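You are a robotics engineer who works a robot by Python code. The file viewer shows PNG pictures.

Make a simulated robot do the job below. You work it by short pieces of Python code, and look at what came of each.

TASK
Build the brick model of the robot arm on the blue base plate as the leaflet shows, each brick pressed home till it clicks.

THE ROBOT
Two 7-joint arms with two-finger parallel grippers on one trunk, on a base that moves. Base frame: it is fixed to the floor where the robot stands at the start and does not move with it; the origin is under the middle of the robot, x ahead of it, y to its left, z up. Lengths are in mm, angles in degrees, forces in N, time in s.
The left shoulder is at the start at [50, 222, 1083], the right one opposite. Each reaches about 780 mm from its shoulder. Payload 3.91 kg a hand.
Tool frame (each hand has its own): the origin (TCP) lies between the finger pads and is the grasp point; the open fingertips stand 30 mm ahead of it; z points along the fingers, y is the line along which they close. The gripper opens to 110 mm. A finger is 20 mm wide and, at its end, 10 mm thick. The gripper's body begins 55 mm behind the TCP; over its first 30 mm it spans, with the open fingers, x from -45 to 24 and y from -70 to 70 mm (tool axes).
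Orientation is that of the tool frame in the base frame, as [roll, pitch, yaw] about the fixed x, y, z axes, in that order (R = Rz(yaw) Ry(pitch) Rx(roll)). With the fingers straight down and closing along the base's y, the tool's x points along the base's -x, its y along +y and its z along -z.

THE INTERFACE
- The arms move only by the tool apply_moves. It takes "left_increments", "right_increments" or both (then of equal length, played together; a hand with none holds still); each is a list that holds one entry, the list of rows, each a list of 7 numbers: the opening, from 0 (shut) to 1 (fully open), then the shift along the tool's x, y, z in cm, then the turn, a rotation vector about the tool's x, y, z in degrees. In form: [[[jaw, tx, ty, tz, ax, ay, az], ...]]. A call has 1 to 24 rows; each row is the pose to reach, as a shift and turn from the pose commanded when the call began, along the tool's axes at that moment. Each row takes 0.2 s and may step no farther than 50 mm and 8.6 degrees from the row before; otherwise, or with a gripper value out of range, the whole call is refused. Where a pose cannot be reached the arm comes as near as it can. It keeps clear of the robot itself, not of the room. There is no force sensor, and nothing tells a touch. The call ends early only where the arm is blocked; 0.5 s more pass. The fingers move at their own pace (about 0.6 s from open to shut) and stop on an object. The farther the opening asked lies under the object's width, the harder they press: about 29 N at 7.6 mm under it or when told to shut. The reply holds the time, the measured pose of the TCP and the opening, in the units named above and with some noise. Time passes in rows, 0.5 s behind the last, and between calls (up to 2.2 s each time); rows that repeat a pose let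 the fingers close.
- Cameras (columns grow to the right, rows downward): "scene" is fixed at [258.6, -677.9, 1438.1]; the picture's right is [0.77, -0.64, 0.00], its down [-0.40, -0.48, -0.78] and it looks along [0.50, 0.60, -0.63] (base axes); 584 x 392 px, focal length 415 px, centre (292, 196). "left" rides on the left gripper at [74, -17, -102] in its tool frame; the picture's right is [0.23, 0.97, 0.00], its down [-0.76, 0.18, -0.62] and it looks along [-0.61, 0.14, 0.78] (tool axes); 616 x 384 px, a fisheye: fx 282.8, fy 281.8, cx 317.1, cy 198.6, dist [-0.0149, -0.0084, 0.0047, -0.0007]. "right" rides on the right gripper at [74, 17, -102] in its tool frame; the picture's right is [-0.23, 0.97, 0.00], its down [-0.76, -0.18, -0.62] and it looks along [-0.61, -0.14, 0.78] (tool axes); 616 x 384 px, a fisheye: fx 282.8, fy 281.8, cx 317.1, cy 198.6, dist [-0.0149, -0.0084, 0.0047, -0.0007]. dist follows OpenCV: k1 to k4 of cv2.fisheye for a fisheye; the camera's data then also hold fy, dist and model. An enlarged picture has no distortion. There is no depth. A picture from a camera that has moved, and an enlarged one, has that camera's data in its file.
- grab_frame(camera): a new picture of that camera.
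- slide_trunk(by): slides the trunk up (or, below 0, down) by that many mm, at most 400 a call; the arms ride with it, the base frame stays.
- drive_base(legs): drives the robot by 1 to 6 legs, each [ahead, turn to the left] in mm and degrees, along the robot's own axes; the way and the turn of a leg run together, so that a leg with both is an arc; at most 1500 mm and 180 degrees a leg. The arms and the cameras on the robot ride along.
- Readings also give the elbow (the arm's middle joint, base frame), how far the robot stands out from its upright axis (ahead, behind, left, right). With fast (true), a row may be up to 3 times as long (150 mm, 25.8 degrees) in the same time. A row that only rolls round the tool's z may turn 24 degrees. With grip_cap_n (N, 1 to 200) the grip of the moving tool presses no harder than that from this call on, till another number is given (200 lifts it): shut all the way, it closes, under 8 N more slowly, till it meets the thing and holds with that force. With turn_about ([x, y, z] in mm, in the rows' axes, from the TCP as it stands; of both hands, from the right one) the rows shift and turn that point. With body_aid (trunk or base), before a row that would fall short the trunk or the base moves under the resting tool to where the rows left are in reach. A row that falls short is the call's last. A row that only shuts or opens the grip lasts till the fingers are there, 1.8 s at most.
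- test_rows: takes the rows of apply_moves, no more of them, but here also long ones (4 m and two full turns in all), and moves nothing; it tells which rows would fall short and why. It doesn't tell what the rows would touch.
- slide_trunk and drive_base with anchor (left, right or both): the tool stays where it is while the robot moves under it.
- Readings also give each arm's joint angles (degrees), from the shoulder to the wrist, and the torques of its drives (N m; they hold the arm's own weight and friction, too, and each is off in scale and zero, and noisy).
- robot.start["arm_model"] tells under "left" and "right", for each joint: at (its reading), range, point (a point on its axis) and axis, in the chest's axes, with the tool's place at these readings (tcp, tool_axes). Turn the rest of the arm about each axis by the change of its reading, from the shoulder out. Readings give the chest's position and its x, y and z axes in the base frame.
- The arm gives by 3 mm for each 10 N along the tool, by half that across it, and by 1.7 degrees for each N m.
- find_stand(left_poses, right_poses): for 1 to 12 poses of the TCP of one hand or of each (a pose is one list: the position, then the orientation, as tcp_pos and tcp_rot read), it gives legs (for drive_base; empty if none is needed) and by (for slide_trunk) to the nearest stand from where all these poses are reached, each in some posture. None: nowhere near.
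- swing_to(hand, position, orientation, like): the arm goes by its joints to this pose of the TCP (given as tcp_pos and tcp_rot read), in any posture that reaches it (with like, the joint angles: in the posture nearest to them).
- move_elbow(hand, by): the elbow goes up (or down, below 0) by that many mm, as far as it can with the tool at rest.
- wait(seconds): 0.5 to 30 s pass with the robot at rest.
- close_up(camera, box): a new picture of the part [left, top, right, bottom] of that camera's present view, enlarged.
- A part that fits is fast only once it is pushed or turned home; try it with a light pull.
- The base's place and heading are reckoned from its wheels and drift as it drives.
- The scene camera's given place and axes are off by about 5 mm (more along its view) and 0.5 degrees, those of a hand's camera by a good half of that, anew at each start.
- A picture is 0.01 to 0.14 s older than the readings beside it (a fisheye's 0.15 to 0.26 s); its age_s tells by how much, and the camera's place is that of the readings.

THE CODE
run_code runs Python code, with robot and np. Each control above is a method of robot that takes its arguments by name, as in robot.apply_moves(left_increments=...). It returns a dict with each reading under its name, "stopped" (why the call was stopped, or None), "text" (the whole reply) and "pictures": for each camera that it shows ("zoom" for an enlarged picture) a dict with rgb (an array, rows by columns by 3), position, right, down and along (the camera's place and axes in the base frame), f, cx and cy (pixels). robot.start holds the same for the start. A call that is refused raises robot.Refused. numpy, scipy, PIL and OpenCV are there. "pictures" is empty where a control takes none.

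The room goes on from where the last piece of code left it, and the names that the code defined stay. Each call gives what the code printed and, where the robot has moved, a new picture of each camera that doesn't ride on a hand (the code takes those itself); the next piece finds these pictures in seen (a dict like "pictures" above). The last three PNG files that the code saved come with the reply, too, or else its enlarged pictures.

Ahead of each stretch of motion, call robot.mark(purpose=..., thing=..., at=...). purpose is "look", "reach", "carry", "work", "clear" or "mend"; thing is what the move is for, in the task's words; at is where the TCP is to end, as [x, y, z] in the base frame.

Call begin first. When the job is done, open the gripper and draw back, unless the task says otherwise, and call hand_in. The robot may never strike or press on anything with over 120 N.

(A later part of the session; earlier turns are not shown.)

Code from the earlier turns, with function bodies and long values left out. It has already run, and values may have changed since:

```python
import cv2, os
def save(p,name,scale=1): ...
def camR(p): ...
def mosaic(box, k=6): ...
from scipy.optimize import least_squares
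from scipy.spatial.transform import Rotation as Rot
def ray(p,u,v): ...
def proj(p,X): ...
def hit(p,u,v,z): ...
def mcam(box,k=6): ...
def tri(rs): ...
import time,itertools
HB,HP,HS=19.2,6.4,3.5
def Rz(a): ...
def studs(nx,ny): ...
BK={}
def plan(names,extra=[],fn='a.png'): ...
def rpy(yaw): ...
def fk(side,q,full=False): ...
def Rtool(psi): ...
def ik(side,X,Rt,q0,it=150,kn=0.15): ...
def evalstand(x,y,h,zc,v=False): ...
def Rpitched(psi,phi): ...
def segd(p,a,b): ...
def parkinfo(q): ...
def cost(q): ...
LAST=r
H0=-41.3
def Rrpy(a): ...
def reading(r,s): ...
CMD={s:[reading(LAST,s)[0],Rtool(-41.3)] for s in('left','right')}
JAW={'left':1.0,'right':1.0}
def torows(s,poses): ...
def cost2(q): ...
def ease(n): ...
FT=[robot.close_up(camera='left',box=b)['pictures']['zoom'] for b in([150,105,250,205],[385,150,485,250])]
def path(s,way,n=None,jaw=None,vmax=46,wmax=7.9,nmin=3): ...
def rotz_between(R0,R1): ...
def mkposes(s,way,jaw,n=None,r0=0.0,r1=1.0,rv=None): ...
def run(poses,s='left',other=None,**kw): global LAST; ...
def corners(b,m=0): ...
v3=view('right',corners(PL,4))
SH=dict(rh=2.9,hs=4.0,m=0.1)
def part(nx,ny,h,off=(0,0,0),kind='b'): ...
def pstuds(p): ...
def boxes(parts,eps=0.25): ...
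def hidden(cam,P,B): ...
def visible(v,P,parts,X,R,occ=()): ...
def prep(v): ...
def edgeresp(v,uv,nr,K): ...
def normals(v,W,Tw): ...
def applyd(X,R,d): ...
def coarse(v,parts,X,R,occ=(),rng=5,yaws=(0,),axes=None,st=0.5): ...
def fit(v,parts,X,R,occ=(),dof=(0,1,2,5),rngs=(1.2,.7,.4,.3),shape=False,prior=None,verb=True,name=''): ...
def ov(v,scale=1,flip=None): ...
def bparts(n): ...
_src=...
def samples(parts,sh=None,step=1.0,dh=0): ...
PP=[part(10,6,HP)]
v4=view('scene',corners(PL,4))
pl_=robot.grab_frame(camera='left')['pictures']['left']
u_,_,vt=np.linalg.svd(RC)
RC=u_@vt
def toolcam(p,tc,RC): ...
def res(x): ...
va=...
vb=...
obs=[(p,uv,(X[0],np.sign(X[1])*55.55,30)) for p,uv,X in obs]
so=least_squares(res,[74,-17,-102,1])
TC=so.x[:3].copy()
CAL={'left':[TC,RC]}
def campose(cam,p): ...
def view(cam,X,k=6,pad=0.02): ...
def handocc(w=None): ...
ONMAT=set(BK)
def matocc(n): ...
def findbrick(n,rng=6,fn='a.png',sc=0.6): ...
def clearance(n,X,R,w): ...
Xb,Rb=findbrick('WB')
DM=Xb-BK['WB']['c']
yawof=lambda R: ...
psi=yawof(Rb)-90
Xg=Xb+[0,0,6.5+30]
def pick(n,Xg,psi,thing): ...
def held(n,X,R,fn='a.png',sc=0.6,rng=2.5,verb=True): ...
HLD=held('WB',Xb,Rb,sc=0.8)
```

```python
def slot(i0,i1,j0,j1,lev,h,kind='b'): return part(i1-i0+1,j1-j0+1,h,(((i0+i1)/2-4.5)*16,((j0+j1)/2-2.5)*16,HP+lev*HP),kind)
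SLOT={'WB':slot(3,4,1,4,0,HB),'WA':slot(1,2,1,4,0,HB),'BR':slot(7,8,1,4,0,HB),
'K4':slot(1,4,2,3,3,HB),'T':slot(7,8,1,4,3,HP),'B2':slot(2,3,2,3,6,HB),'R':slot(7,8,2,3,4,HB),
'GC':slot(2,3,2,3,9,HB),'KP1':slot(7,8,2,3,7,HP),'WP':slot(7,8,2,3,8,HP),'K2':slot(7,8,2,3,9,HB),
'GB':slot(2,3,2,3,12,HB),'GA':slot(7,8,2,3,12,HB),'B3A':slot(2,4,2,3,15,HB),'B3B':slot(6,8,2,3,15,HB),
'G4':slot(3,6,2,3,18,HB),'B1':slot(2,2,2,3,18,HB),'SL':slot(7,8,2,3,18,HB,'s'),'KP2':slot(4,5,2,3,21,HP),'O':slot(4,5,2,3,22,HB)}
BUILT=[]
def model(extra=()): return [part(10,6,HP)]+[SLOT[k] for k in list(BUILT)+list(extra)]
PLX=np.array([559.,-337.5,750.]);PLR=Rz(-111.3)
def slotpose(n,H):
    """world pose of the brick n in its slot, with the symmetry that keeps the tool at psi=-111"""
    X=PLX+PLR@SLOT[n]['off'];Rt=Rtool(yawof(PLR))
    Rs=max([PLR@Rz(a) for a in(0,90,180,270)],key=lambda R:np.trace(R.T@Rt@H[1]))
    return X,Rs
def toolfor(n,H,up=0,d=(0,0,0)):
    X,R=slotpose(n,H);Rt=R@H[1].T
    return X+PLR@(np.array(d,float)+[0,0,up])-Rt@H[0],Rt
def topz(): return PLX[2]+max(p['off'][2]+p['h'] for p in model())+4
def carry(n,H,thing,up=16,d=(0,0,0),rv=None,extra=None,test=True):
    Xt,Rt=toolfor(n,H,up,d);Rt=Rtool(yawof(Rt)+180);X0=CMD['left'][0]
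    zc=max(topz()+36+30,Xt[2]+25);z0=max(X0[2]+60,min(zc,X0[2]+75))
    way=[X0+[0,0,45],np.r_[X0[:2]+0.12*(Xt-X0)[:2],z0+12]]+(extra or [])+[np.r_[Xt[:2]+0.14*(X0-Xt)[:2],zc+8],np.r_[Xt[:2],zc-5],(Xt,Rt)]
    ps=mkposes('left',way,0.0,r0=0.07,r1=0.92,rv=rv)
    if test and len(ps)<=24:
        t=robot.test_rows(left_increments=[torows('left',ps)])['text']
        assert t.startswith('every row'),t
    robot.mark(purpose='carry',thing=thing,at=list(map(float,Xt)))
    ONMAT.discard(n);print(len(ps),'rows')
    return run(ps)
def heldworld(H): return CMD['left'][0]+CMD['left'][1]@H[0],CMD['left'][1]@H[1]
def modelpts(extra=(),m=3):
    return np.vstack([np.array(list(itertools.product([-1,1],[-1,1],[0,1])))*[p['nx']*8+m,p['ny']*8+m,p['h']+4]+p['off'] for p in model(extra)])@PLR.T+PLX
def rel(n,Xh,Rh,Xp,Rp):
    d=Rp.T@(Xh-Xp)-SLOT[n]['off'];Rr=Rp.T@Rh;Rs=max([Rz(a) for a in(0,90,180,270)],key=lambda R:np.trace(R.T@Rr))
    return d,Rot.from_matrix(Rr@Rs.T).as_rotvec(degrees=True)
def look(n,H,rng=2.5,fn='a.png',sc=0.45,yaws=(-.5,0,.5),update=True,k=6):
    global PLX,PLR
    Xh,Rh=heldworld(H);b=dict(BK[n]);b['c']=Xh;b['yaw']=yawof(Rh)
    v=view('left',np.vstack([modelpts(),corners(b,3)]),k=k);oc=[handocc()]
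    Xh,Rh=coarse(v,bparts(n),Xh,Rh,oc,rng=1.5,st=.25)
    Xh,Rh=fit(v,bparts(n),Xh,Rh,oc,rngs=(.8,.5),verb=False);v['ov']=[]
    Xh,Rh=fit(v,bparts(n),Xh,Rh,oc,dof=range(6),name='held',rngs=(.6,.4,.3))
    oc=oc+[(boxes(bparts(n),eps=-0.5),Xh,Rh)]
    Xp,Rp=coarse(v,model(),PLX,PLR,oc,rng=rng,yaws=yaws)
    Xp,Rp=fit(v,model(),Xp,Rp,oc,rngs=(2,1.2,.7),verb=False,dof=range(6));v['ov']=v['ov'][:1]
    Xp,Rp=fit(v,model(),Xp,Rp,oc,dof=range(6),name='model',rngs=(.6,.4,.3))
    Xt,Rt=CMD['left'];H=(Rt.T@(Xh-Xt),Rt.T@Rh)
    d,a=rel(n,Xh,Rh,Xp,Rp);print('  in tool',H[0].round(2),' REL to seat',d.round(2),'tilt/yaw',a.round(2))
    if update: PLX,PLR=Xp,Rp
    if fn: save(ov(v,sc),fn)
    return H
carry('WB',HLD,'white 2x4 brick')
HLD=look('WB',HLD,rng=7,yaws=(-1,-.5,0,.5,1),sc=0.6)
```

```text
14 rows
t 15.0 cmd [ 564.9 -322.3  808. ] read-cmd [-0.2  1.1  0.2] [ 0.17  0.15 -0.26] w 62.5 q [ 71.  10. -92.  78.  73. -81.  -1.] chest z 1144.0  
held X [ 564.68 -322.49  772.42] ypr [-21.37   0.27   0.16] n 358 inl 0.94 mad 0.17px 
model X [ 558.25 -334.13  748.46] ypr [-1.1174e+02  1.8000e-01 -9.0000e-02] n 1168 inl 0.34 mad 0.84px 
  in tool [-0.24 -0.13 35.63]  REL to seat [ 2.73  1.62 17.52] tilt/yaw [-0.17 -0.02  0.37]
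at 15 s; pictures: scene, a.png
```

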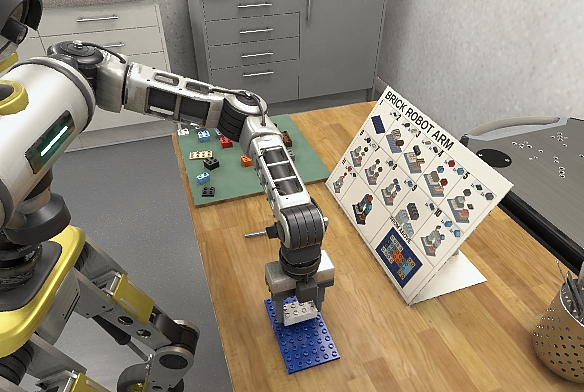

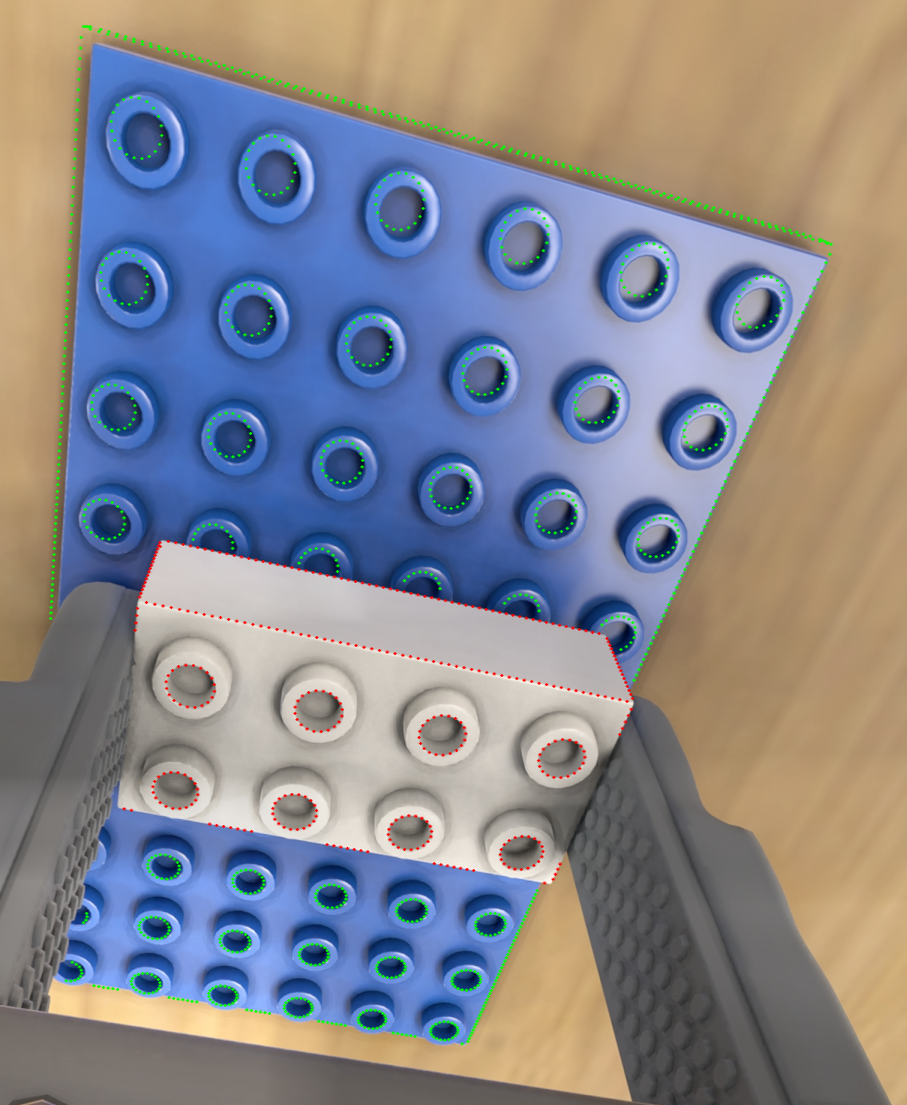

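```python
def coarse(v,parts,X,R,occ=(),rng=5,yaws=(0,),axes=None,st=0.5,zs=(0,)):
    prep(v);P,T,K=samples(parts,step=2);ok=visible(v,P,parts,X,R,occ);P,T,K=P[ok],T[ok],K[ok]
    if len(P)>700: i=np.random.RandomState(0).choice(len(P),700,replace=False);P,T,K=P[i],T[i],K[i]
    axes=np.eye(3)[:2] if axes is None else np.array(axes);g=np.arange(-rng,rng+.01,st);best=(-1,)
    D0=np.array([a*axes[0]+b*axes[1] for a in g for b in g]);los=v['position']-X;los/=np.linalg.norm(los)
    for z in zs:
      D=D0+z*los
      for y in yaws:
        Ry=Rz(y)@R;W=P@Ry.T+X;uv,nr,t=normals(v,W,T@Ry.T)
        UV=proj(v,(W[:,None]+D[None]).reshape(-1,3)).reshape(len(W),len(D),2)
        sc=np.sqrt(edgeresp(v,UV,nr,K)).mean(0);k=sc.argmax()
        if sc[k]>best[0]: best=(sc[k],X+D[k],Ry)
    return best[1],best[2]
def look(n,H,rng=2.5,fn='a.png',sc=0.45,yaws=(-.5,0,.5),update=True,k=6,zs=(-2,-1,0,1,2)):
    global PLX,PLR,LV,LFIT
    Xh,Rh=heldworld(H);b=dict(BK[n]);b['c']=Xh;b['yaw']=yawof(Rh)
    v=view('left',np.vstack([modelpts(),corners(b,3)]),k=k);oc=[handocc()];LV=v
    Xh,Rh=coarse(v,bparts(n),Xh,Rh,oc,rng=1.5,st=.25,zs=(-2,-1,0,1,2))
    Xh,Rh=fit(v,bparts(n),Xh,Rh,oc,rngs=(.8,.5),verb=False);v['ov']=[]
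    Xh,Rh=fit(v,bparts(n),Xh,Rh,oc,dof=range(6),name='held',rngs=(.6,.5,.4,.3))
    oc=oc+[(boxes(bparts(n),eps=-0.5),Xh,Rh)]
    Xp,Rp=coarse(v,model(),PLX,PLR,oc,rng=rng,yaws=yaws,zs=zs,st=0.5 if rng>3 else .33)
    Xp,Rp=fit(v,model(),Xp,Rp,oc,rngs=(1,1,.7,.7),verb=False,dof=range(6));v['ov']=v['ov'][:1]
    Xp,Rp=fit(v,model(),Xp,Rp,oc,dof=range(6),name='model',rngs=(.6,.4,.3))
    Xt,Rt=CMD['left'];H=(Rt.T@(Xh-Xt),Rt.T@Rh);LFIT=(Xh,Rh,Xp,Rp)
    d,a=rel(n,Xh,Rh,Xp,Rp);print('  in tool',H[0].round(2),' REL to seat',d.round(2),'tilt/yaw',a.round(2))
    if update: PLX,PLR=Xp,Rp
    if fn: save(ov(v,sc),fn)
    return H
t0=time.time()
PLR=Rz(-111.5)
HLD=look('WB',HLD,rng=3,zs=np.arange(-6,4),sc=0.5);print(time.time()-t0)
```

```text
held X [ 564.67 -322.51  772.36] ypr [-21.33   0.28   0.11] n 359 inl 0.93 mad 0.25px 
model X [ 558.35 -335.75  746.7 ] ypr [-1.1185e+02 -1.1000e-01  1.2000e-01] n 1162 inl 0.85 mad 0.43px 
  in tool [-0.27 -0.13 35.69]  REL to seat [ 1.41  0.99 19.28] tilt/yaw [-0.39  0.22  0.52]
28.5879123210907
at 15 s; pictures: a.png
```

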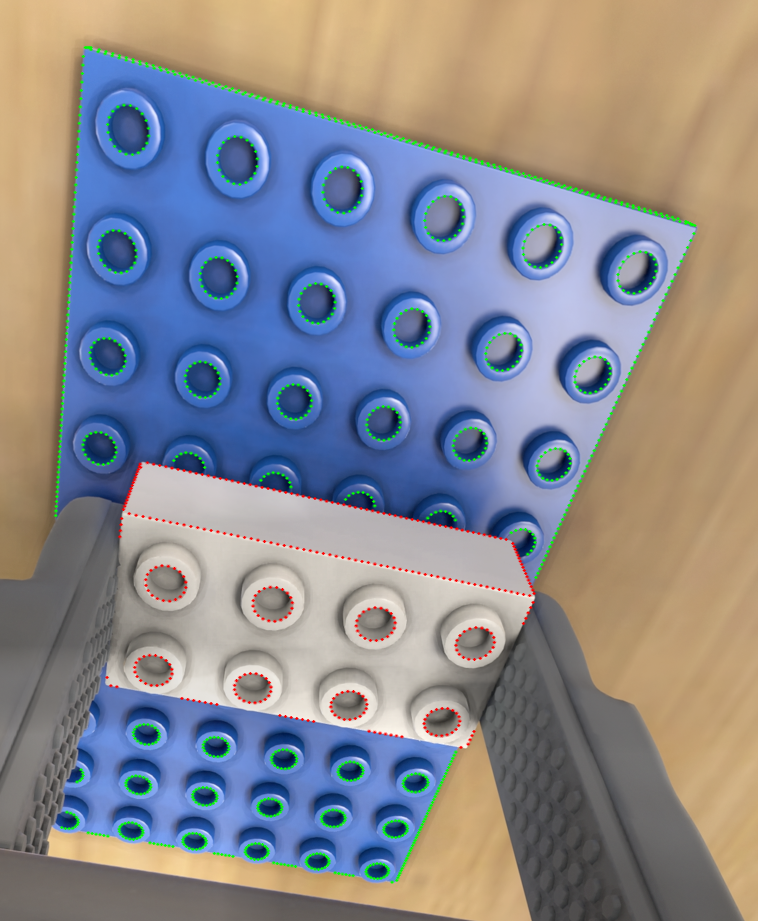

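```python
def setcal(cam,v,Xp,Rp):
    # move the fixed camera so that the model fitted at Xp,Rp appears at PLX,PLR
    D=PLR@Rp.T;CAL[cam]=[D@(v['position']-Xp)+PLX,camR(v)@D.T]
for cam,v,X0,R0 in(('right',v3,np.array([556.3,-340.7,755.5]),Rz(-112.4)),('scene',v4,np.array([559.2,-337,751.6]),Rz(-111.3))):
    Xp,Rp=fit(v,PP,X0,R0,dof=range(6),name=cam,rngs=(1,1,.7,.5,.4));setcal(cam,v,Xp,Rp)
def side(cam,n,Xh,Rh,fn=None,sc=1.0,rng=2,hand=True,recal=False,dof=(0,1,2,3,4,5),crop=False):
    b=dict(BK[n]);b['c']=Xh;b['yaw']=yawof(Rh)
    v=view(cam,np.vstack([modelpts(),corners(b,8)]),pad=0.005);oc=[handocc()] if hand else []
    oc2=oc+[(boxes(bparts(n),eps=-0.5),Xh,Rh)]
    los=Xh-v['position'];ax=[np.cross(los,[0,0,1])];ax.append(np.cross(los,ax[0]));ax=[a/np.linalg.norm(a) for a in ax]
    Xp,Rp=coarse(v,model(),PLX,PLR,oc2,rng=rng,axes=ax,st=.33)
    Xp,Rp=fit(v,model(),Xp,Rp,oc2,rngs=(1,.7),verb=False,dof=range(6));v['ov']=[]
    Xp,Rp=fit(v,model(),Xp,Rp,oc2,dof=range(6),name=cam+' model',rngs=(.6,.5,.4))
    oc3=oc+[(boxes(model(),eps=.6),Xp,Rp)]
    D=Rp@PLR.T;X1=D@(Xh-PLX)+Xp;R1=D@Rh
    X1,R1=coarse(v,bparts(n),X1,R1,oc3,rng=rng,axes=ax,st=.33)
    X1,R1=fit(v,bparts(n),X1,R1,oc3,rngs=(1,.7),verb=False,dof=dof,prior=[.5,.5,.5,.5,.5,.5]);v['ov']=v['ov'][:1]
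    X1,R1=fit(v,bparts(n),X1,R1,oc3,dof=dof,name=cam+' brick',rngs=(.6,.5,.4),prior=[.5,.5,.5,.5,.5,.5])
    d,a=rel(n,X1,R1,Xp,Rp);print('  ',cam,'REL to seat',d.round(2),'tilt/yaw',a.round(2))
    if recal: setcal(cam,v,Xp,Rp)
    if fn: save(ov(v,sc),fn)
    return v,d,a
side('right','WB',*heldworld(HLD),fn='a.png',sc=1.2);side('scene','WB',*heldworld(HLD),fn='b.png',sc=1.2);
```

```text
right X [ 556.4  -340.5   755.29] ypr [-112.4    -0.25    0.18] n 1808 inl 0.95 mad 0.43px 
scene X [ 559.39 -336.78  751.22] ypr [-1.1128e+02  1.0000e-01 -3.1000e-01] n 1920 inl 0.96 mad 0.13px 
right model X [ 558.12 -333.63  748.17] ypr [-1.1139e+02 -8.0000e-02  9.0000e-02] n 1392 inl 0.94 mad 0.42px 
right brick X [ 564.37 -320.14  775.11] ypr [-20.89   0.09   0.54] n 345 inl 0.86 mad 0.41px 
   right REL to seat [ 1.2   0.94 20.56] tilt/yaw [-0.18  0.62  0.5 ]
scene model X [ 558.33 -335.75  746.65] ypr [-111.87   -0.14    0.17] n 1253 inl 0.97 mad 0.18px 
scene brick X [ 564.75 -323.51  771.84] ypr [-21.02   0.27  -0.1 ] n 262 inl 0.96 mad 0.09px 
   scene REL to seat [ 2.31  1.47 18.81] tilt/yaw [-0.44  0.03  0.86]
at 15 s; pictures: a.png, b.png
```

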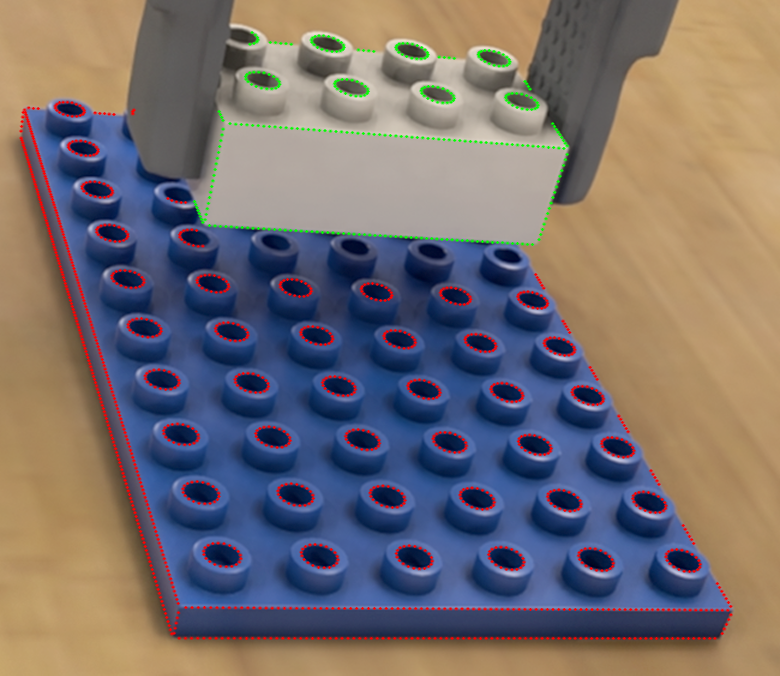

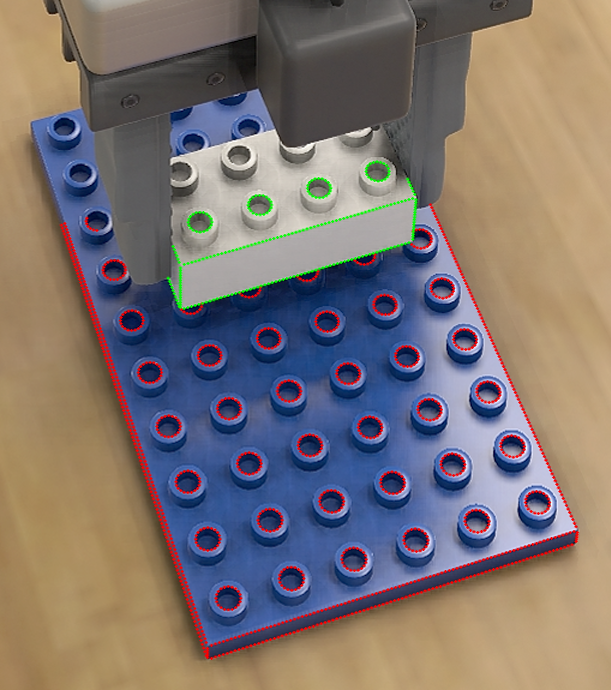

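```python
for c in('left','right','scene'): print(c,[robot.grab_frame(camera=c)['pictures'][c]['age_s'] for i in range(3)])
r=robot.wait(seconds=0.5);LAST=r;print(r['time_s'],r['left_tcp_pos'],r['left_tcp_rot'],r['chest position'])
HLD=look('WB',HLD,fn=None)
side('right','WB',*heldworld(HLD),recal=True,rng=3);v,_,_=side('scene','WB',*heldworld(HLD),recal=True);save(ov(v,.6),'a.png')
```

```text
left [0.193, 0.193, 0.193]
right [0.238, 0.238, 0.238]
scene [0.016, 0.016, 0.016]
15.5 [564.8, -321.1, 808.2] [-179.8, -0.1, 68.2] [233.0, -20.7, 1144.0]
held X [ 564.71 -322.52  772.38] ypr [-21.3    0.16   0.12] n 358 inl 0.94 mad 0.16px 
model X [ 557.4  -335.51  748.4 ] ypr [-1.1189e+02 -1.0000e-02  3.0000e-02] n 1150 inl 0.83 mad 0.48px 
  in tool [-0.26 -0.09 35.66]  REL to seat [ 1.22  1.95 17.58] tilt/yaw [-0.19  0.13  0.59]
right model X [ 558.06 -333.66  747.81] ypr [-1.1137e+02 -5.0000e-02  7.0000e-02] n 1394 inl 0.92 mad 0.41px 
right brick X [ 564.77 -320.97  771.89] ypr [-20.75   0.07   0.37] n 344 inl 0.85 mad 0.33px 
   right REL to seat [ 1.76  1.65 17.69] tilt/yaw [-0.15  0.42  0.62]
scene model X [ 558.29 -335.77  746.7 ] ypr [-111.86   -0.13    0.16] n 1254 inl 0.97 mad 0.20px 
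scene brick X [ 565.32 -322.96  770.74] ypr [-21.05   0.16  -0.21] n 261 inl 0.95 mad 0.11px 
   scene REL to seat [ 1.55  1.82 17.67] tilt/yaw [-0.32 -0.07  0.81]
at 16 s; pictures: scene, a.png
```

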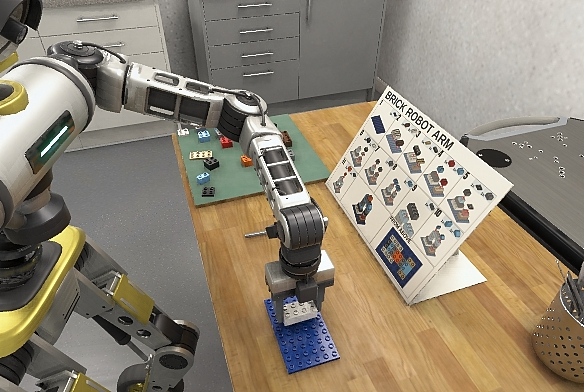

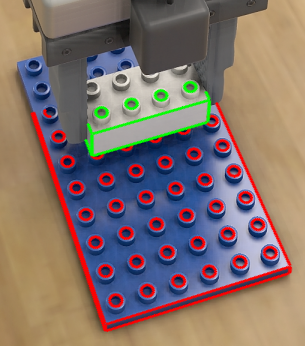

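```python
def fitmulti(vs,parts,X,R,occs,rngs=(.7,.5,.4,.3),dof=range(6),name=''):
    dof=list(dof);P0,T0,K0=samples(parts);oks=[visible(v,P0,parts,X,R,oc) for v,oc in zip(vs,occs)]
    for rg_ in rngs:
        D=[]
        for v,ok in zip(vs,oks):
            if ok.sum()<10: continue
            prep(v);P,T,K=P0[ok],T0[ok],K0[ok]
            W=P@R.T+X;uv,nr,t=normals(v,W,T@R.T);mmpx=np.linalg.norm(W.mean(0)-v['position'])/v['f']
            rp=max(2.0,rg_/mmpx);s=np.linspace(-rp,rp,2*int(rp*2)+1)
            e=sum(edgeresp(v,uv[:,None]+s[None,:,None]*nr[:,None]+o*t[:,None],nr,K) for o in(-1.5,0,1.5))/3
            ee=e*np.exp(-0.5*(s/rp)**2*.6);k=ee[:,1:-1].argmax(1)+1;i=np.arange(len(k))
            for _ in range(2): k=np.clip(k+(e[i,k+1]>e[i,k])-(e[i,k-1]>e[i,k]).astype(int),1,len(s)-2)
            a,b,c=e[i,k-1],e[i,k],e[i,k+1];good=(b>=a)&(b>=c)&(b>0.9)
            off=s[k]+np.clip(0.5*(a-c)/np.minimum(a-2*b+c,-1e-6),-1,1)*(s[1]-s[0])
            D.append((v,P,nr,uv+off[:,None]*nr,np.sqrt(np.clip(b/6,0,1))*good*np.sqrt(mmpx/0.09),good,mmpx))
        def res(x):
            d=np.zeros(6);d[dof]=x;X2,R2=applyd(X,R,d)
            return np.concatenate([w*((proj(v,P@R2.T+X2)-tgt)*nr).sum(1) for v,P,nr,tgt,w,g,m in D])
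        so=least_squares(res,np.zeros(len(dof)),loss='cauchy',f_scale=1.0)
        d=np.zeros(6);d[dof]=so.x;X,R=applyd(X,R,d)
    info=[]
    for v,P,nr,tgt,w,g,m in D:
        r=((proj(v,P@R.T+X)-tgt)*nr).sum(1)[g]*m;info.append('%s n%d inl%.2f mad%.2fmm'%(v['cam'],len(P),(np.abs(r)<.25).sum()/len(P),np.median(np.abs(r))))
        v.setdefault('ov',[]).append(proj(v,P@R.T+X))
    print(name,'; '.join(info));return X,R
def imgaxes(v,X):
    los=X-v['position'];a=np.cross(los,[0,0,1]);b=np.cross(los,a);return [a/np.linalg.norm(a),b/np.linalg.norm(b)]
def regside(cam,n,Xh,Rh,hand=True,rng=2):
    b=dict(BK[n]);b['c']=Xh;b['yaw']=yawof(Rh)
    v=view(cam,np.vstack([modelpts(),corners(b,10)]),pad=0.005);oc=([handocc()] if hand else [])+[(boxes(bparts(n),eps=-0.7),Xh,Rh)]
    Xp,Rp=coarse(v,model(),PLX,PLR,oc,rng=rng,axes=imgaxes(v,PLX),st=.33)
    Xp,Rp=fit(v,model(),Xp,Rp,oc,rngs=(1,.7,.6,.5,.4),dof=range(6),verb=False)
    print(' ',cam,'model shift',(Xp-PLX).round(2),'inl %.2f'%v['inl'])
    D=PLR@Rp.T;v['position']=D@(v['position']-Xp)+PLX;v['right'],v['down'],v['along']=camR(v)@D.T
    CAL[cam]=[v['position'],camR(v)]
    return v
def cropat(v,X,half,scale):
    u=proj(v,X)[0];hp=int(half*v['f']/np.linalg.norm(X-v['position']));im=ov(v,1) if v.get('show',1) else (255*(v['rgb']/255.)**0.75).astype(np.uint8)
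    im=cv2.copyMakeBorder(im,hp,hp,hp,hp,cv2.BORDER_CONSTANT);x,y=int(np.clip(u[0],0,im.shape[1]-2*hp)),int(np.clip(u[1],0,im.shape[0]-2*hp))
    return cv2.resize(im[y:y+2*hp,x:x+2*hp],(scale,scale),interpolation=cv2.INTER_AREA if 2*hp>scale else cv2.INTER_CUBIC)
def measure(n,H,fn='a.png',show=1,rng=2,**kw):
    global VS
    H=look(n,H,fn=None,rng=rng,**kw);Xh,Rh=LFIT[:2]
    VS=[LV,regside('right',n,Xh,Rh),regside('scene',n,Xh,Rh)]
    for v in VS: v['ov']=v['ov'][-1:]
    oc=[handocc(),(boxes(model(),eps=.6),PLX,PLR)]
    Xh,Rh=fitmulti(VS,bparts(n),Xh,Rh,[oc]*3)
    d,a=rel(n,Xh,Rh,PLX,PLR);print('JOINT REL',d.round(2),'tilt/yaw',a.round(2))
    Xt,Rt=CMD['left'];H=(Rt.T@(Xh-Xt),Rt.T@Rh)
    for v in VS: v['show']=show
    if fn: save(np.hstack([cropat(v,Xh+[0,0,4],h,480) for v,h in zip(VS,(50,48,48))]),fn)
    return H,d,a
HLD,d,a=measure('WB',HLD,fn=None)
def lower(n,H,z,thing,zal=6.5,d=(0,0,0),hold=2):
    X1,R1=toolfor(n,H,zal);X0,R0=CMD['left'];up=PLR[:,2];rv=rotz_between(R0,R1);jw=JAW['left']
    ps=[]
    for u,w in((.35,.6),(.75,1),(1,1)):
        dx=X1-X0;dz=up*(dx@up);ps.append((X0+dz*u+(dx-dz)*w,Rot.from_rotvec(rv*w).as_matrix()@R0,jw))
    zz=zal
    while zz>z+1e-6:
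        zz=max(z,zz-(2.2 if zz>0 else 3.5));ps.append((toolfor(n,H,zz)[0],R1,jw))
    robot.mark(purpose='work',thing=thing,at=list(map(float,ps[-1][0])))
    return run(ps+[ps[-1]]*hold)
print(LAST['left_joint torques'])
r=lower('WB',HLD,-1.0,'white 2x4 brick: press home');print(r['left_joint torques'])
PL0=(PLX.copy(),PLR.copy());H0_=HLD
PLX=PLX+[0,0,-1.5]
HLD,d,a=measure('WB',HLD,zs=(-3,-2,-1,0,1,2,3),show=0)
```

```text
held X [ 564.69 -322.49  772.43] ypr [-21.35   0.24   0.12] n 358 inl 0.94 mad 0.16px 
model X [ 557.4  -335.51  748.4 ] ypr [-1.1188e+02 -2.0000e-02  2.0000e-02] n 1151 inl 0.85 mad 0.49px 
  in tool [-0.24 -0.12 35.62]  REL to seat [ 1.21  1.92 17.63] tilt/yaw [-0.26  0.14  0.53]
  right model shift [ 0.21  0.24 -0.14] inl 0.91
  scene model shift [ 0.02 -0.02  0.03] inl 0.96
 left n358 inl1.00 mad0.02mm; right n349 inl0.92 mad0.09mm; scene n259 inl0.95 mad0.06mm
JOINT REL [ 1.29  1.98 17.43] tilt/yaw [-0.16  0.23  0.6 ]
[10.32, -3.2, 7.66, 2.8, -0.1, -0.2, -0.22]
t 17.4 cmd [ 563.5 -320.2  789.6] read-cmd [-0.2 -1.   5.2] [0.41 0.11 0.03] w 62.5 q [ 70.   9. -93.  77.  72. -80.  -2.] chest z 1144.1  
[7.53, -2.65, 4.16, 2.5, -0.41, 0.51, -0.18]
held X [ 563.35 -320.6   753.99] ypr [-21.92   0.06  -0.13] n 359 inl 0.93 mad 0.17px 
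model X [ 555.5  -332.49  749.8 ] ypr [-112.17   -0.87   -1.47] n 964 inl 0.28 mad 0.67px 
  in tool [-0.26 -0.09 35.63]  REL to seat [ 2.09  2.67 -1.93] tilt/yaw [1.42 0.73 0.25]
  right model shift [ 0.79  1.56 -0.67] inl 0.37
  scene model shift [ 3.36  0.43 -1.54] inl 0.48
 left n294 inl0.99 mad0.01mm; right n272 inl0.14 mad0.18mm; scene n185 inl0.15 mad0.29mm
JOINT REL [ 2.07  2.68 -1.85] tilt/yaw [1.49 0.66 0.28]
at 17 s; pictures: scene, a.png
```

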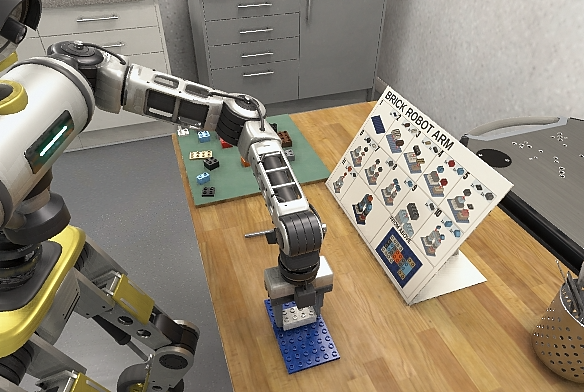

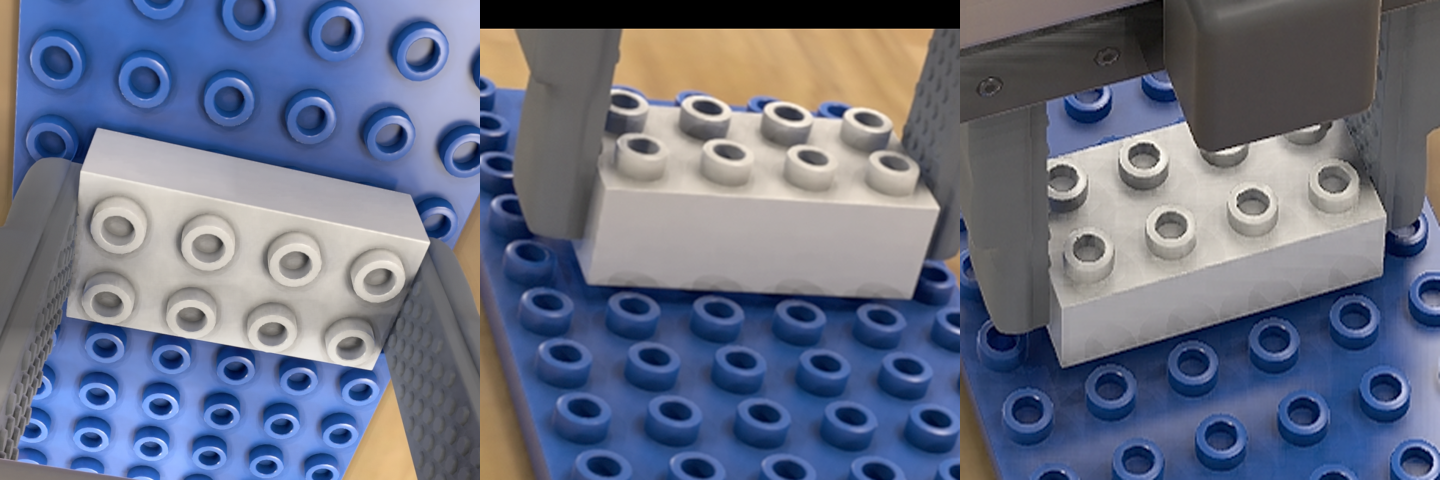

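```python
SIDE={}
def setside(cam,v,Xp,Rp): SIDE[cam]=[Rp.T@(v['position']-Xp),camR(v)@Rp]
def campose(cam,p):
    q=dict(p)
    if cam=='left':
        X,R=CMD['left'];q['position']=X+R@CAL['left'][0];q['right'],q['down'],q['along']=CAL['left'][1]@R.T
    elif cam in SIDE:
        q['position']=PLX+PLR@SIDE[cam][0];q['right'],q['down'],q['along']=SIDE[cam][1]@PLR.T
    return q
def regside(cam,n,Xh,Rh,hand=True,rng=1.5):
    b=dict(BK[n]);b['c']=Xh;b['yaw']=yawof(Rh)
    v=view(cam,np.vstack([modelpts(),corners(b,10)]),pad=0.005);oc=([handocc()] if hand else [])+[(boxes(bparts(n),eps=-0.7),Xh,Rh)]
    Xp,Rp=coarse(v,model(),PLX,PLR,oc,rng=rng,axes=imgaxes(v,PLX),st=.33,zs=(-2,0,2) if rng>2 else (0,))
    Xp,Rp=fit(v,model(),Xp,Rp,oc,rngs=(1,1,.7,.6,.5,.4),dof=range(6),verb=False)
    print(' ',cam,'model shift',(PLR.T@(Xp-PLX)).round(2),Rot.from_matrix(PLR.T@Rp).as_rotvec(degrees=True).round(2),'inl %.2f'%v['inl'])
    if v['inl']>0.65: setside(cam,v,Xp,Rp)
    D=PLR@Rp.T;v['position']=D@(v['position']-Xp)+PLX;v['right'],v['down'],v['along']=camR(v)@D.T
    return v
Xp,Rp=fit(v4,PP,np.array([559.39,-336.78,751.22]),Rz(-111.3),dof=range(6),name='scene');setside('scene',v4,Xp,Rp)
Xp,Rp=fit(v3,PP,np.array([556.4,-340.5,755.3]),Rz(-112.4),dof=range(6),name='right',rngs=(1,1,.7,.5,.4))
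D=PL0[1]@Rp.T;vv=dict(v3);vv['position']=D@(v3['position']-Xp)+np.array([558.35,-335.75,746.7]);vv['right'],vv['down'],vv['along']=camR(v3)@(Rot.from_euler('ZYX',[-111.85,-.11,.12],degrees=True).as_matrix()@Rp.T).T
D=Rot.from_euler('ZYX',[-111.85,-.11,.12],degrees=True).as_matrix()@Rp.T;vv['position']=D@(v3['position']-Xp)+np.array([558.35,-335.75,746.7])
setside('right',vv,np.array([558.06,-333.66,747.81]),Rot.from_euler('ZYX',[-111.37,-.05,.07],degrees=True).as_matrix())
def guess():
    """expected pose of the plate in the commanded frame, from the readings"""
    global PLX,PLR
    X,R=reading(LAST,'left');PLX=PL0[0]-(X-CMD['left'][0]);PLR=PL0[1].copy()
guess();HLD,d,a=measure('WB',H0_,rng=2.5,show=0)
print(np.array(LAST['left_joint torques']))
```

```text
scene X [ 559.39 -336.78  751.22] ypr [-1.1128e+02  1.0000e-01 -3.1000e-01] n 1920 inl 0.96 mad 0.13px 
right X [ 556.4  -340.5   755.29] ypr [-112.4    -0.25    0.18] n 1808 inl 0.95 mad 0.43px 
held X [ 563.32 -320.59  753.93] ypr [-21.92   0.07  -0.12] n 359 inl 0.93 mad 0.19px 
model X [ 557.86 -333.67  743.29] ypr [-1.1191e+02 -3.3000e-01  5.0000e-02] n 1067 inl 0.80 mad 0.49px 
  in tool [-0.27 -0.13 35.69]  REL to seat [1.89 0.2  4.32] tilt/yaw [-0.11  0.21 -0.01]
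  right model shift [-0.08  0.51 -0.35] [ 0.03  0.02 -0.01] inl 0.90
  scene model shift [ 0.17  0.07 -0.1 ] [ 0.1  -0.14 -0.04] inl 0.97
 left n358 inl0.99 mad0.02mm; right n351 inl0.97 mad0.13mm; scene n259 inl0.97 mad0.09mm
JOINT REL [1.92 0.24 4.21] tilt/yaw [-0.04  0.28  0.04]
[ 7.53 -2.65  4.16  2.5  -0.41  0.51 -0.18]
at 17 s; pictures: a.png
```

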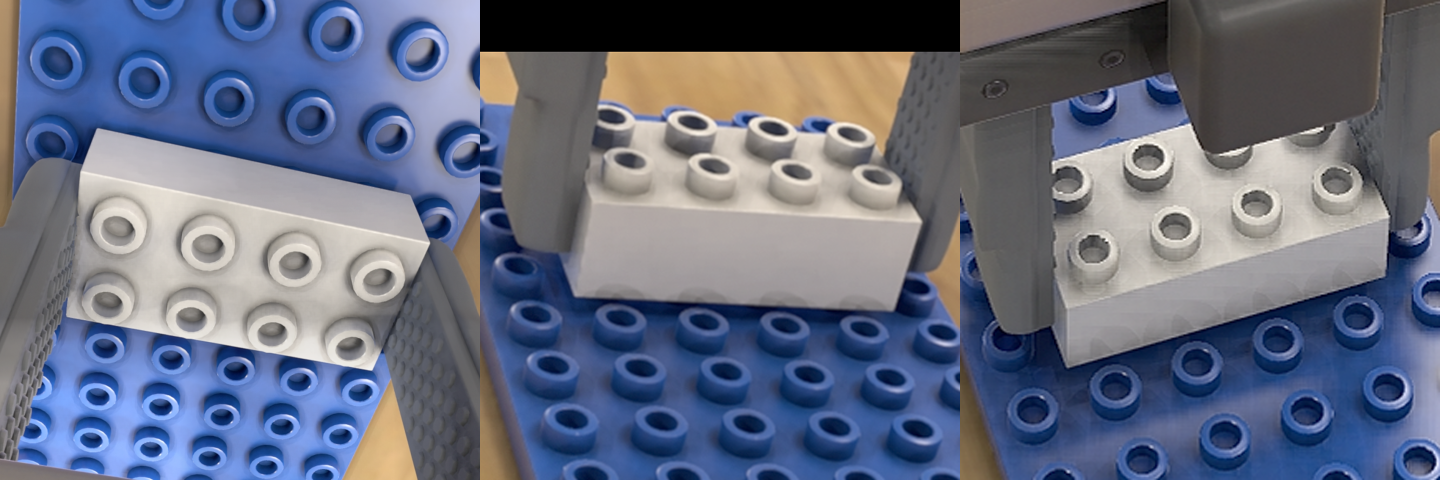

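```python
def nudge(d,n=3,hold=3,purpose='work',thing='',rot=None,jaw=None):
    X0,R0=CMD['left'];dw=PL0[1]@np.array(d,float);jw=JAW['left'] if jaw is None else jaw
    rv=np.zeros(3) if rot is None else PL0[1]@np.radians(rot)
    ps=[(X0+dw*u,Rot.from_rotvec(rv*u).as_matrix()@R0,jw) for u in (ease(n) if n>2 else np.arange(1,n+1)/n)]
    robot.mark(purpose=purpose,thing=thing,at=list(map(float,ps[-1][0])))
    r=run(ps+[ps[-1]]*hold);print('tau',r['left_joint torques'],'q',r['left_joint angles']);return r
nudge([0,0,7],n=2,purpose='mend',thing='white 2x4 brick: line up again')
guess();HLD,d,a=measure('WB',H0_,rng=2.5,show=0,fn=None);save(ov(VS[1],.4),'a.png')
```

```text
t 18.5 cmd [ 563.5 -320.2  796.6] read-cmd [-1.  -1.1  0.2] [-0.02 -0.14  0.04] w 62.5 q [ 70.  10. -93.  78.  72. -80.  -1.] chest z 1144.0  
tau [10.46, -2.33, 7.73, 2.87, -0.08, -0.22, -0.2] q [70.0, 9.6, -92.6, 77.6, 71.5, -80.1, -0.9]
held X [ 563.34 -320.55  760.98] ypr [-21.96   0.12  -0.07] n 359 inl 0.92 mad 0.21px 
model X [ 558.24 -333.68  749.04] ypr [-1.12e+02 -7.00e-02 -3.20e-01] n 1076 inl 0.81 mad 0.48px 
  in tool [-0.23 -0.12 35.64]  REL to seat [ 1.93 -0.25  5.55] tilt/yaw [ 0.19 -0.    0.04]
  right model shift [-0.14 -0.33 -0.01] [ 0.02 -0.03  0.  ] inl 0.91
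  scene model shift [ 0.05 -0.02  0.08] [-0.02  0.    0.  ] inl 0.97
 left n358 inl1.00 mad0.02mm; right n351 inl0.85 mad0.16mm; scene n259 inl0.80 mad0.18mm
JOINT REL [ 2.   -0.19  5.37] tilt/yaw [0.29 0.09 0.1 ]
at 19 s; pictures: scene, a.png
```

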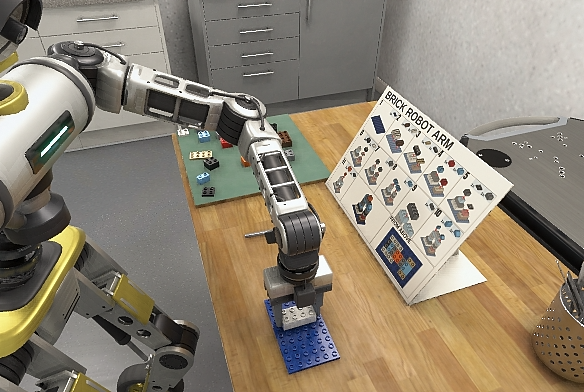

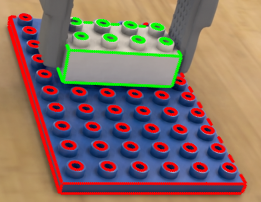

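```python
nudge([-1.95,0.2,0],n=1,purpose='mend',thing='white 2x4 brick: line up again')
guess();HLD,d,a=measure('WB',H0_,rng=2.5,show=0,fn=None);save(ov(VS[1],.4),'a.png')
```

```text
t 19.4 cmd [ 564.4 -318.5  796.6] read-cmd [-0.7 -0.4 -1. ] [-0.02 -0.14  0.04] w 62.5 q [ 70.  10. -93.  78.  72. -80.  -1.] chest z 1144.0  
tau [10.33, -3.11, 7.67, 2.92, -0.1, -0.21, -0.21] q [70.0, 10.0, -92.6, 77.9, 71.5, -80.1, -1.0]
held X [ 564.26 -318.85  760.96] ypr [-2.193e+01  1.000e-02 -1.200e-01] n 359 inl 0.92 mad 0.14px 
model X [ 557.63 -333.5   748.76] ypr [-1.12e+02 -1.10e-01 -3.20e-01] n 1064 inl 0.75 mad 0.51px 
  in tool [-0.26 -0.1  35.65]  REL to seat [-0.04  0.59  5.84] tilt/yaw [ 0.31 -0.01  0.08]
  right model shift [ 0.23 -0.1   0.29] [-0.05 -0.01  0.  ] inl 0.93
  scene model shift [ 0.   -0.01  0.01] [-0.  0.  0.] inl 0.97
 left n358 inl1.00 mad0.02mm; right n351 inl0.96 mad0.14mm; scene n259 inl0.98 mad0.09mm
JOINT REL [0.02 0.64 5.65] tilt/yaw [0.38 0.1  0.12]
at 19 s; pictures: scene, a.png
```

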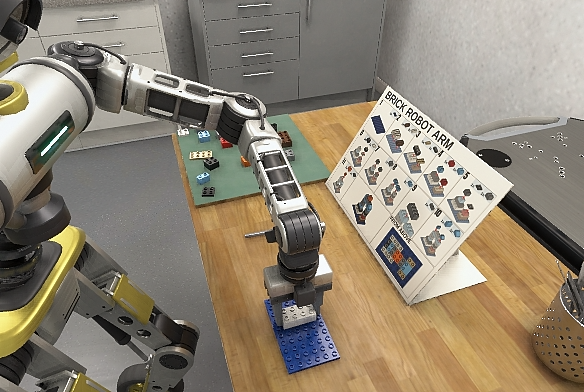

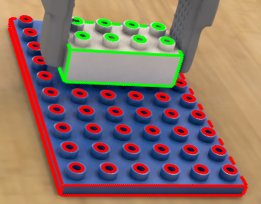

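```python
nudge([0,-0.3,-6.7],n=3,hold=2,thing='white 2x4 brick: press home')
guess();HLD,d,a=measure('WB',H0_,rng=2.5,show=0)
```

```text
t 20.5 cmd [ 564.1 -318.4  789.9] read-cmd [-0.9 -1.7  4.6] [-0.12 -0.11 -0.06] w 62.5 q [ 70.  10. -93.  78.  71. -80.  -1.] chest z 1144.1  
tau [7.53, -1.14, 4.05, 2.39, -0.31, 0.08, -0.2] q [69.7, 9.9, -92.6, 77.5, 71.3, -79.8, -1.2]
held X [ 563.99 -318.73  754.3 ] ypr [-2.193e+01 -1.000e-02 -1.100e-01] n 358 inl 0.95 mad 0.15px 
model X [ 557.99 -333.61  744.48] ypr [-1.1182e+02 -1.0000e-02 -2.5000e-01] n 1043 inl 0.78 mad 0.56px 
  in tool [-0.24 -0.1  35.62]  REL to seat [-0.04 -0.    3.41] tilt/yaw [ 0.25 -0.11 -0.11]
  right model shift [-0.02  0.71 -0.43] [-0.02  0.03  0.1 ] inl 0.91
  scene model shift [ 0.11  0.31 -0.05] [ 0.02 -0.03  0.1 ] inl 0.97
 left n358 inl0.99 mad0.02mm; right n351 inl0.93 mad0.14mm; scene n259 inl0.96 mad0.11mm
JOINT REL [0.02 0.05 3.23] tilt/yaw [ 0.33 -0.   -0.07]
at 21 s; pictures: scene, a.png
```

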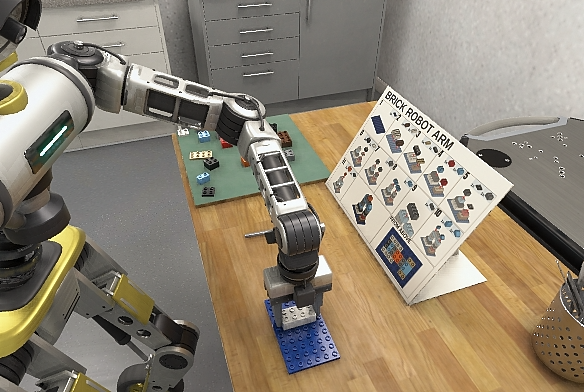

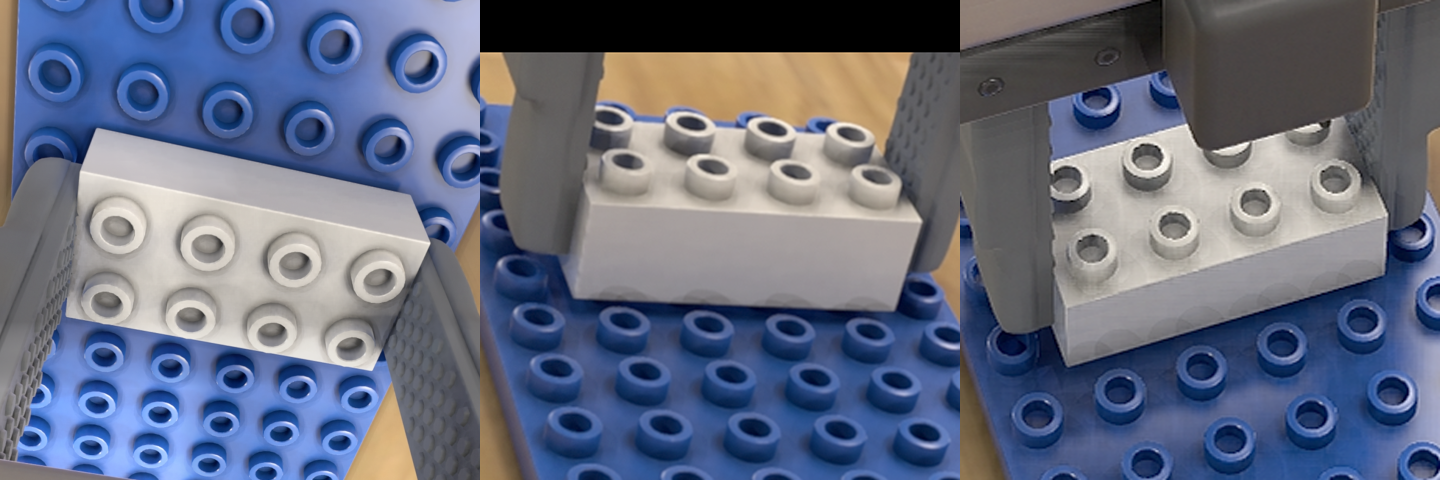

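```python
def force(r,tau0):
    x,R,P,Ax=fk('left',r['left_joint angles'],True);tip=x+R[:,2]*30
    J=np.cross(Ax,tip-P)/1000;dt=np.array(r['left_joint torques'])-tau0
    F=np.linalg.lstsq(J[:6],-dt[:6],rcond=None)[0];return PL0[1].T@Rz(H0)@F
TAU0=np.array([10.35,-2.8,7.68,2.87,-0.09,-0.21,-0.21]);print(force(LAST,TAU0))
r=nudge([0,0,-7],n=2,hold=2,thing='white 2x4 brick: press home');print(force(r,TAU0))
guess();HLD,d,a=measure('WB',H0_,rng=2.5,show=0)
```

```text
[ 1.56585023 -0.63968244  8.54477625]
t 21.5 cmd [ 564.1 -318.4  782.9] read-cmd [ 0.6 -0.9  8.4] [-0.04 -0.46 -0.06] w 62.5 q [ 69.  10. -93.  77.  71. -80.  -1.] chest z 1144.4  
tau [5.3, -2.29, 1.89, 2.01, -0.2, 0.33, -0.16] q [69.4, 9.8, -92.7, 77.3, 70.8, -79.5, -1.2]
[-0.84841893 -0.04251853 15.62307801]
held X [ 563.96 -318.83  747.15] ypr [-21.91   0.06  -0.18] n 359 inl 0.94 mad 0.18px 
model X [ 557.94 -333.6   740.24] ypr [-1.1184e+02  3.0000e-02 -6.2000e-01] n 991 inl 0.77 mad 0.45px 
  in tool [-0.34 -0.1  35.76]  REL to seat [0.05 0.01 0.5 ] tilt/yaw [ 0.56 -0.21 -0.07]
  right model shift [ 0.47 -0.04  0.57] [ 0.02  0.01 -0.  ] inl 0.92
  scene model shift [ 0.01  0.   -0.  ] [-0.03  0.01  0.01] inl 0.97
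 left n359 inl0.99 mad0.02mm; right n310 inl0.95 mad0.12mm; scene n259 inl0.97 mad0.05mm
JOINT REL [0.02 0.01 0.53] tilt/yaw [ 0.57 -0.15 -0.07]
at 21 s; pictures: scene, a.png
```

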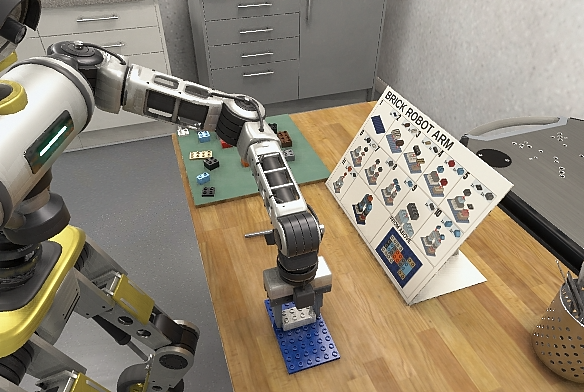

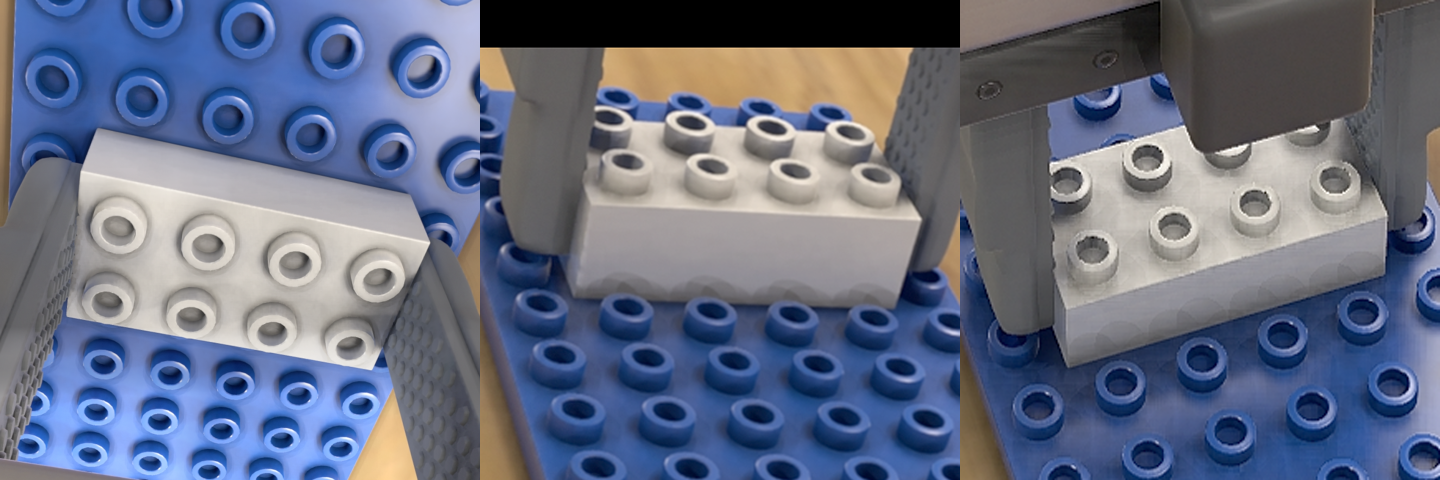

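```python
r=nudge([0,0,-6],n=2,hold=1,thing='white 2x4 brick: press home');print(force(r,TAU0))
guess();HLD,d,a=measure('WB',H0_,rng=2.5,show=0)
```

```text
t 22.1 cmd [ 564.1 -318.4  776.9] read-cmd [ 0.7 -1.1 14.2] [ 0.01 -0.05  0.03] w 62.5 q [ 69.  10. -93.  77.  71. -80.  -2.] chest z 1144.1  
tau [2.19, -1.01, -1.27, 1.51, -0.44, 1.16, -0.24] q [69.2, 9.6, -92.6, 76.6, 71.1, -79.6, -1.8]
[-1.32537612 -1.09712917 25.52590156]
held X [ 563.98 -318.8   741.21] ypr [-21.91  -0.03  -0.18] n 359 inl 0.94 mad 0.14px 
model X [ 557.99 -333.63  734.5 ] ypr [-111.82   -0.15   -0.33] n 983 inl 0.75 mad 0.48px 
  in tool [-0.31 -0.09 35.7 ]  REL to seat [0.03 0.01 0.36] tilt/yaw [ 0.36 -0.03 -0.09]
  right model shift [ 0.41  0.   -1.02] [-0.09 -0.01 -0.03] inl 0.90
  scene model shift [ 0.01  0.01 -0.01] [ 0.01  0.02 -0.  ] inl 0.98
 left n358 inl1.00 mad0.02mm; right n309 inl0.93 mad0.13mm; scene n259 inl0.97 mad0.05mm
JOINT REL [0.03 0.03 0.29] tilt/yaw [ 0.36  0.06 -0.09]
at 22 s; pictures: scene, a.png
```

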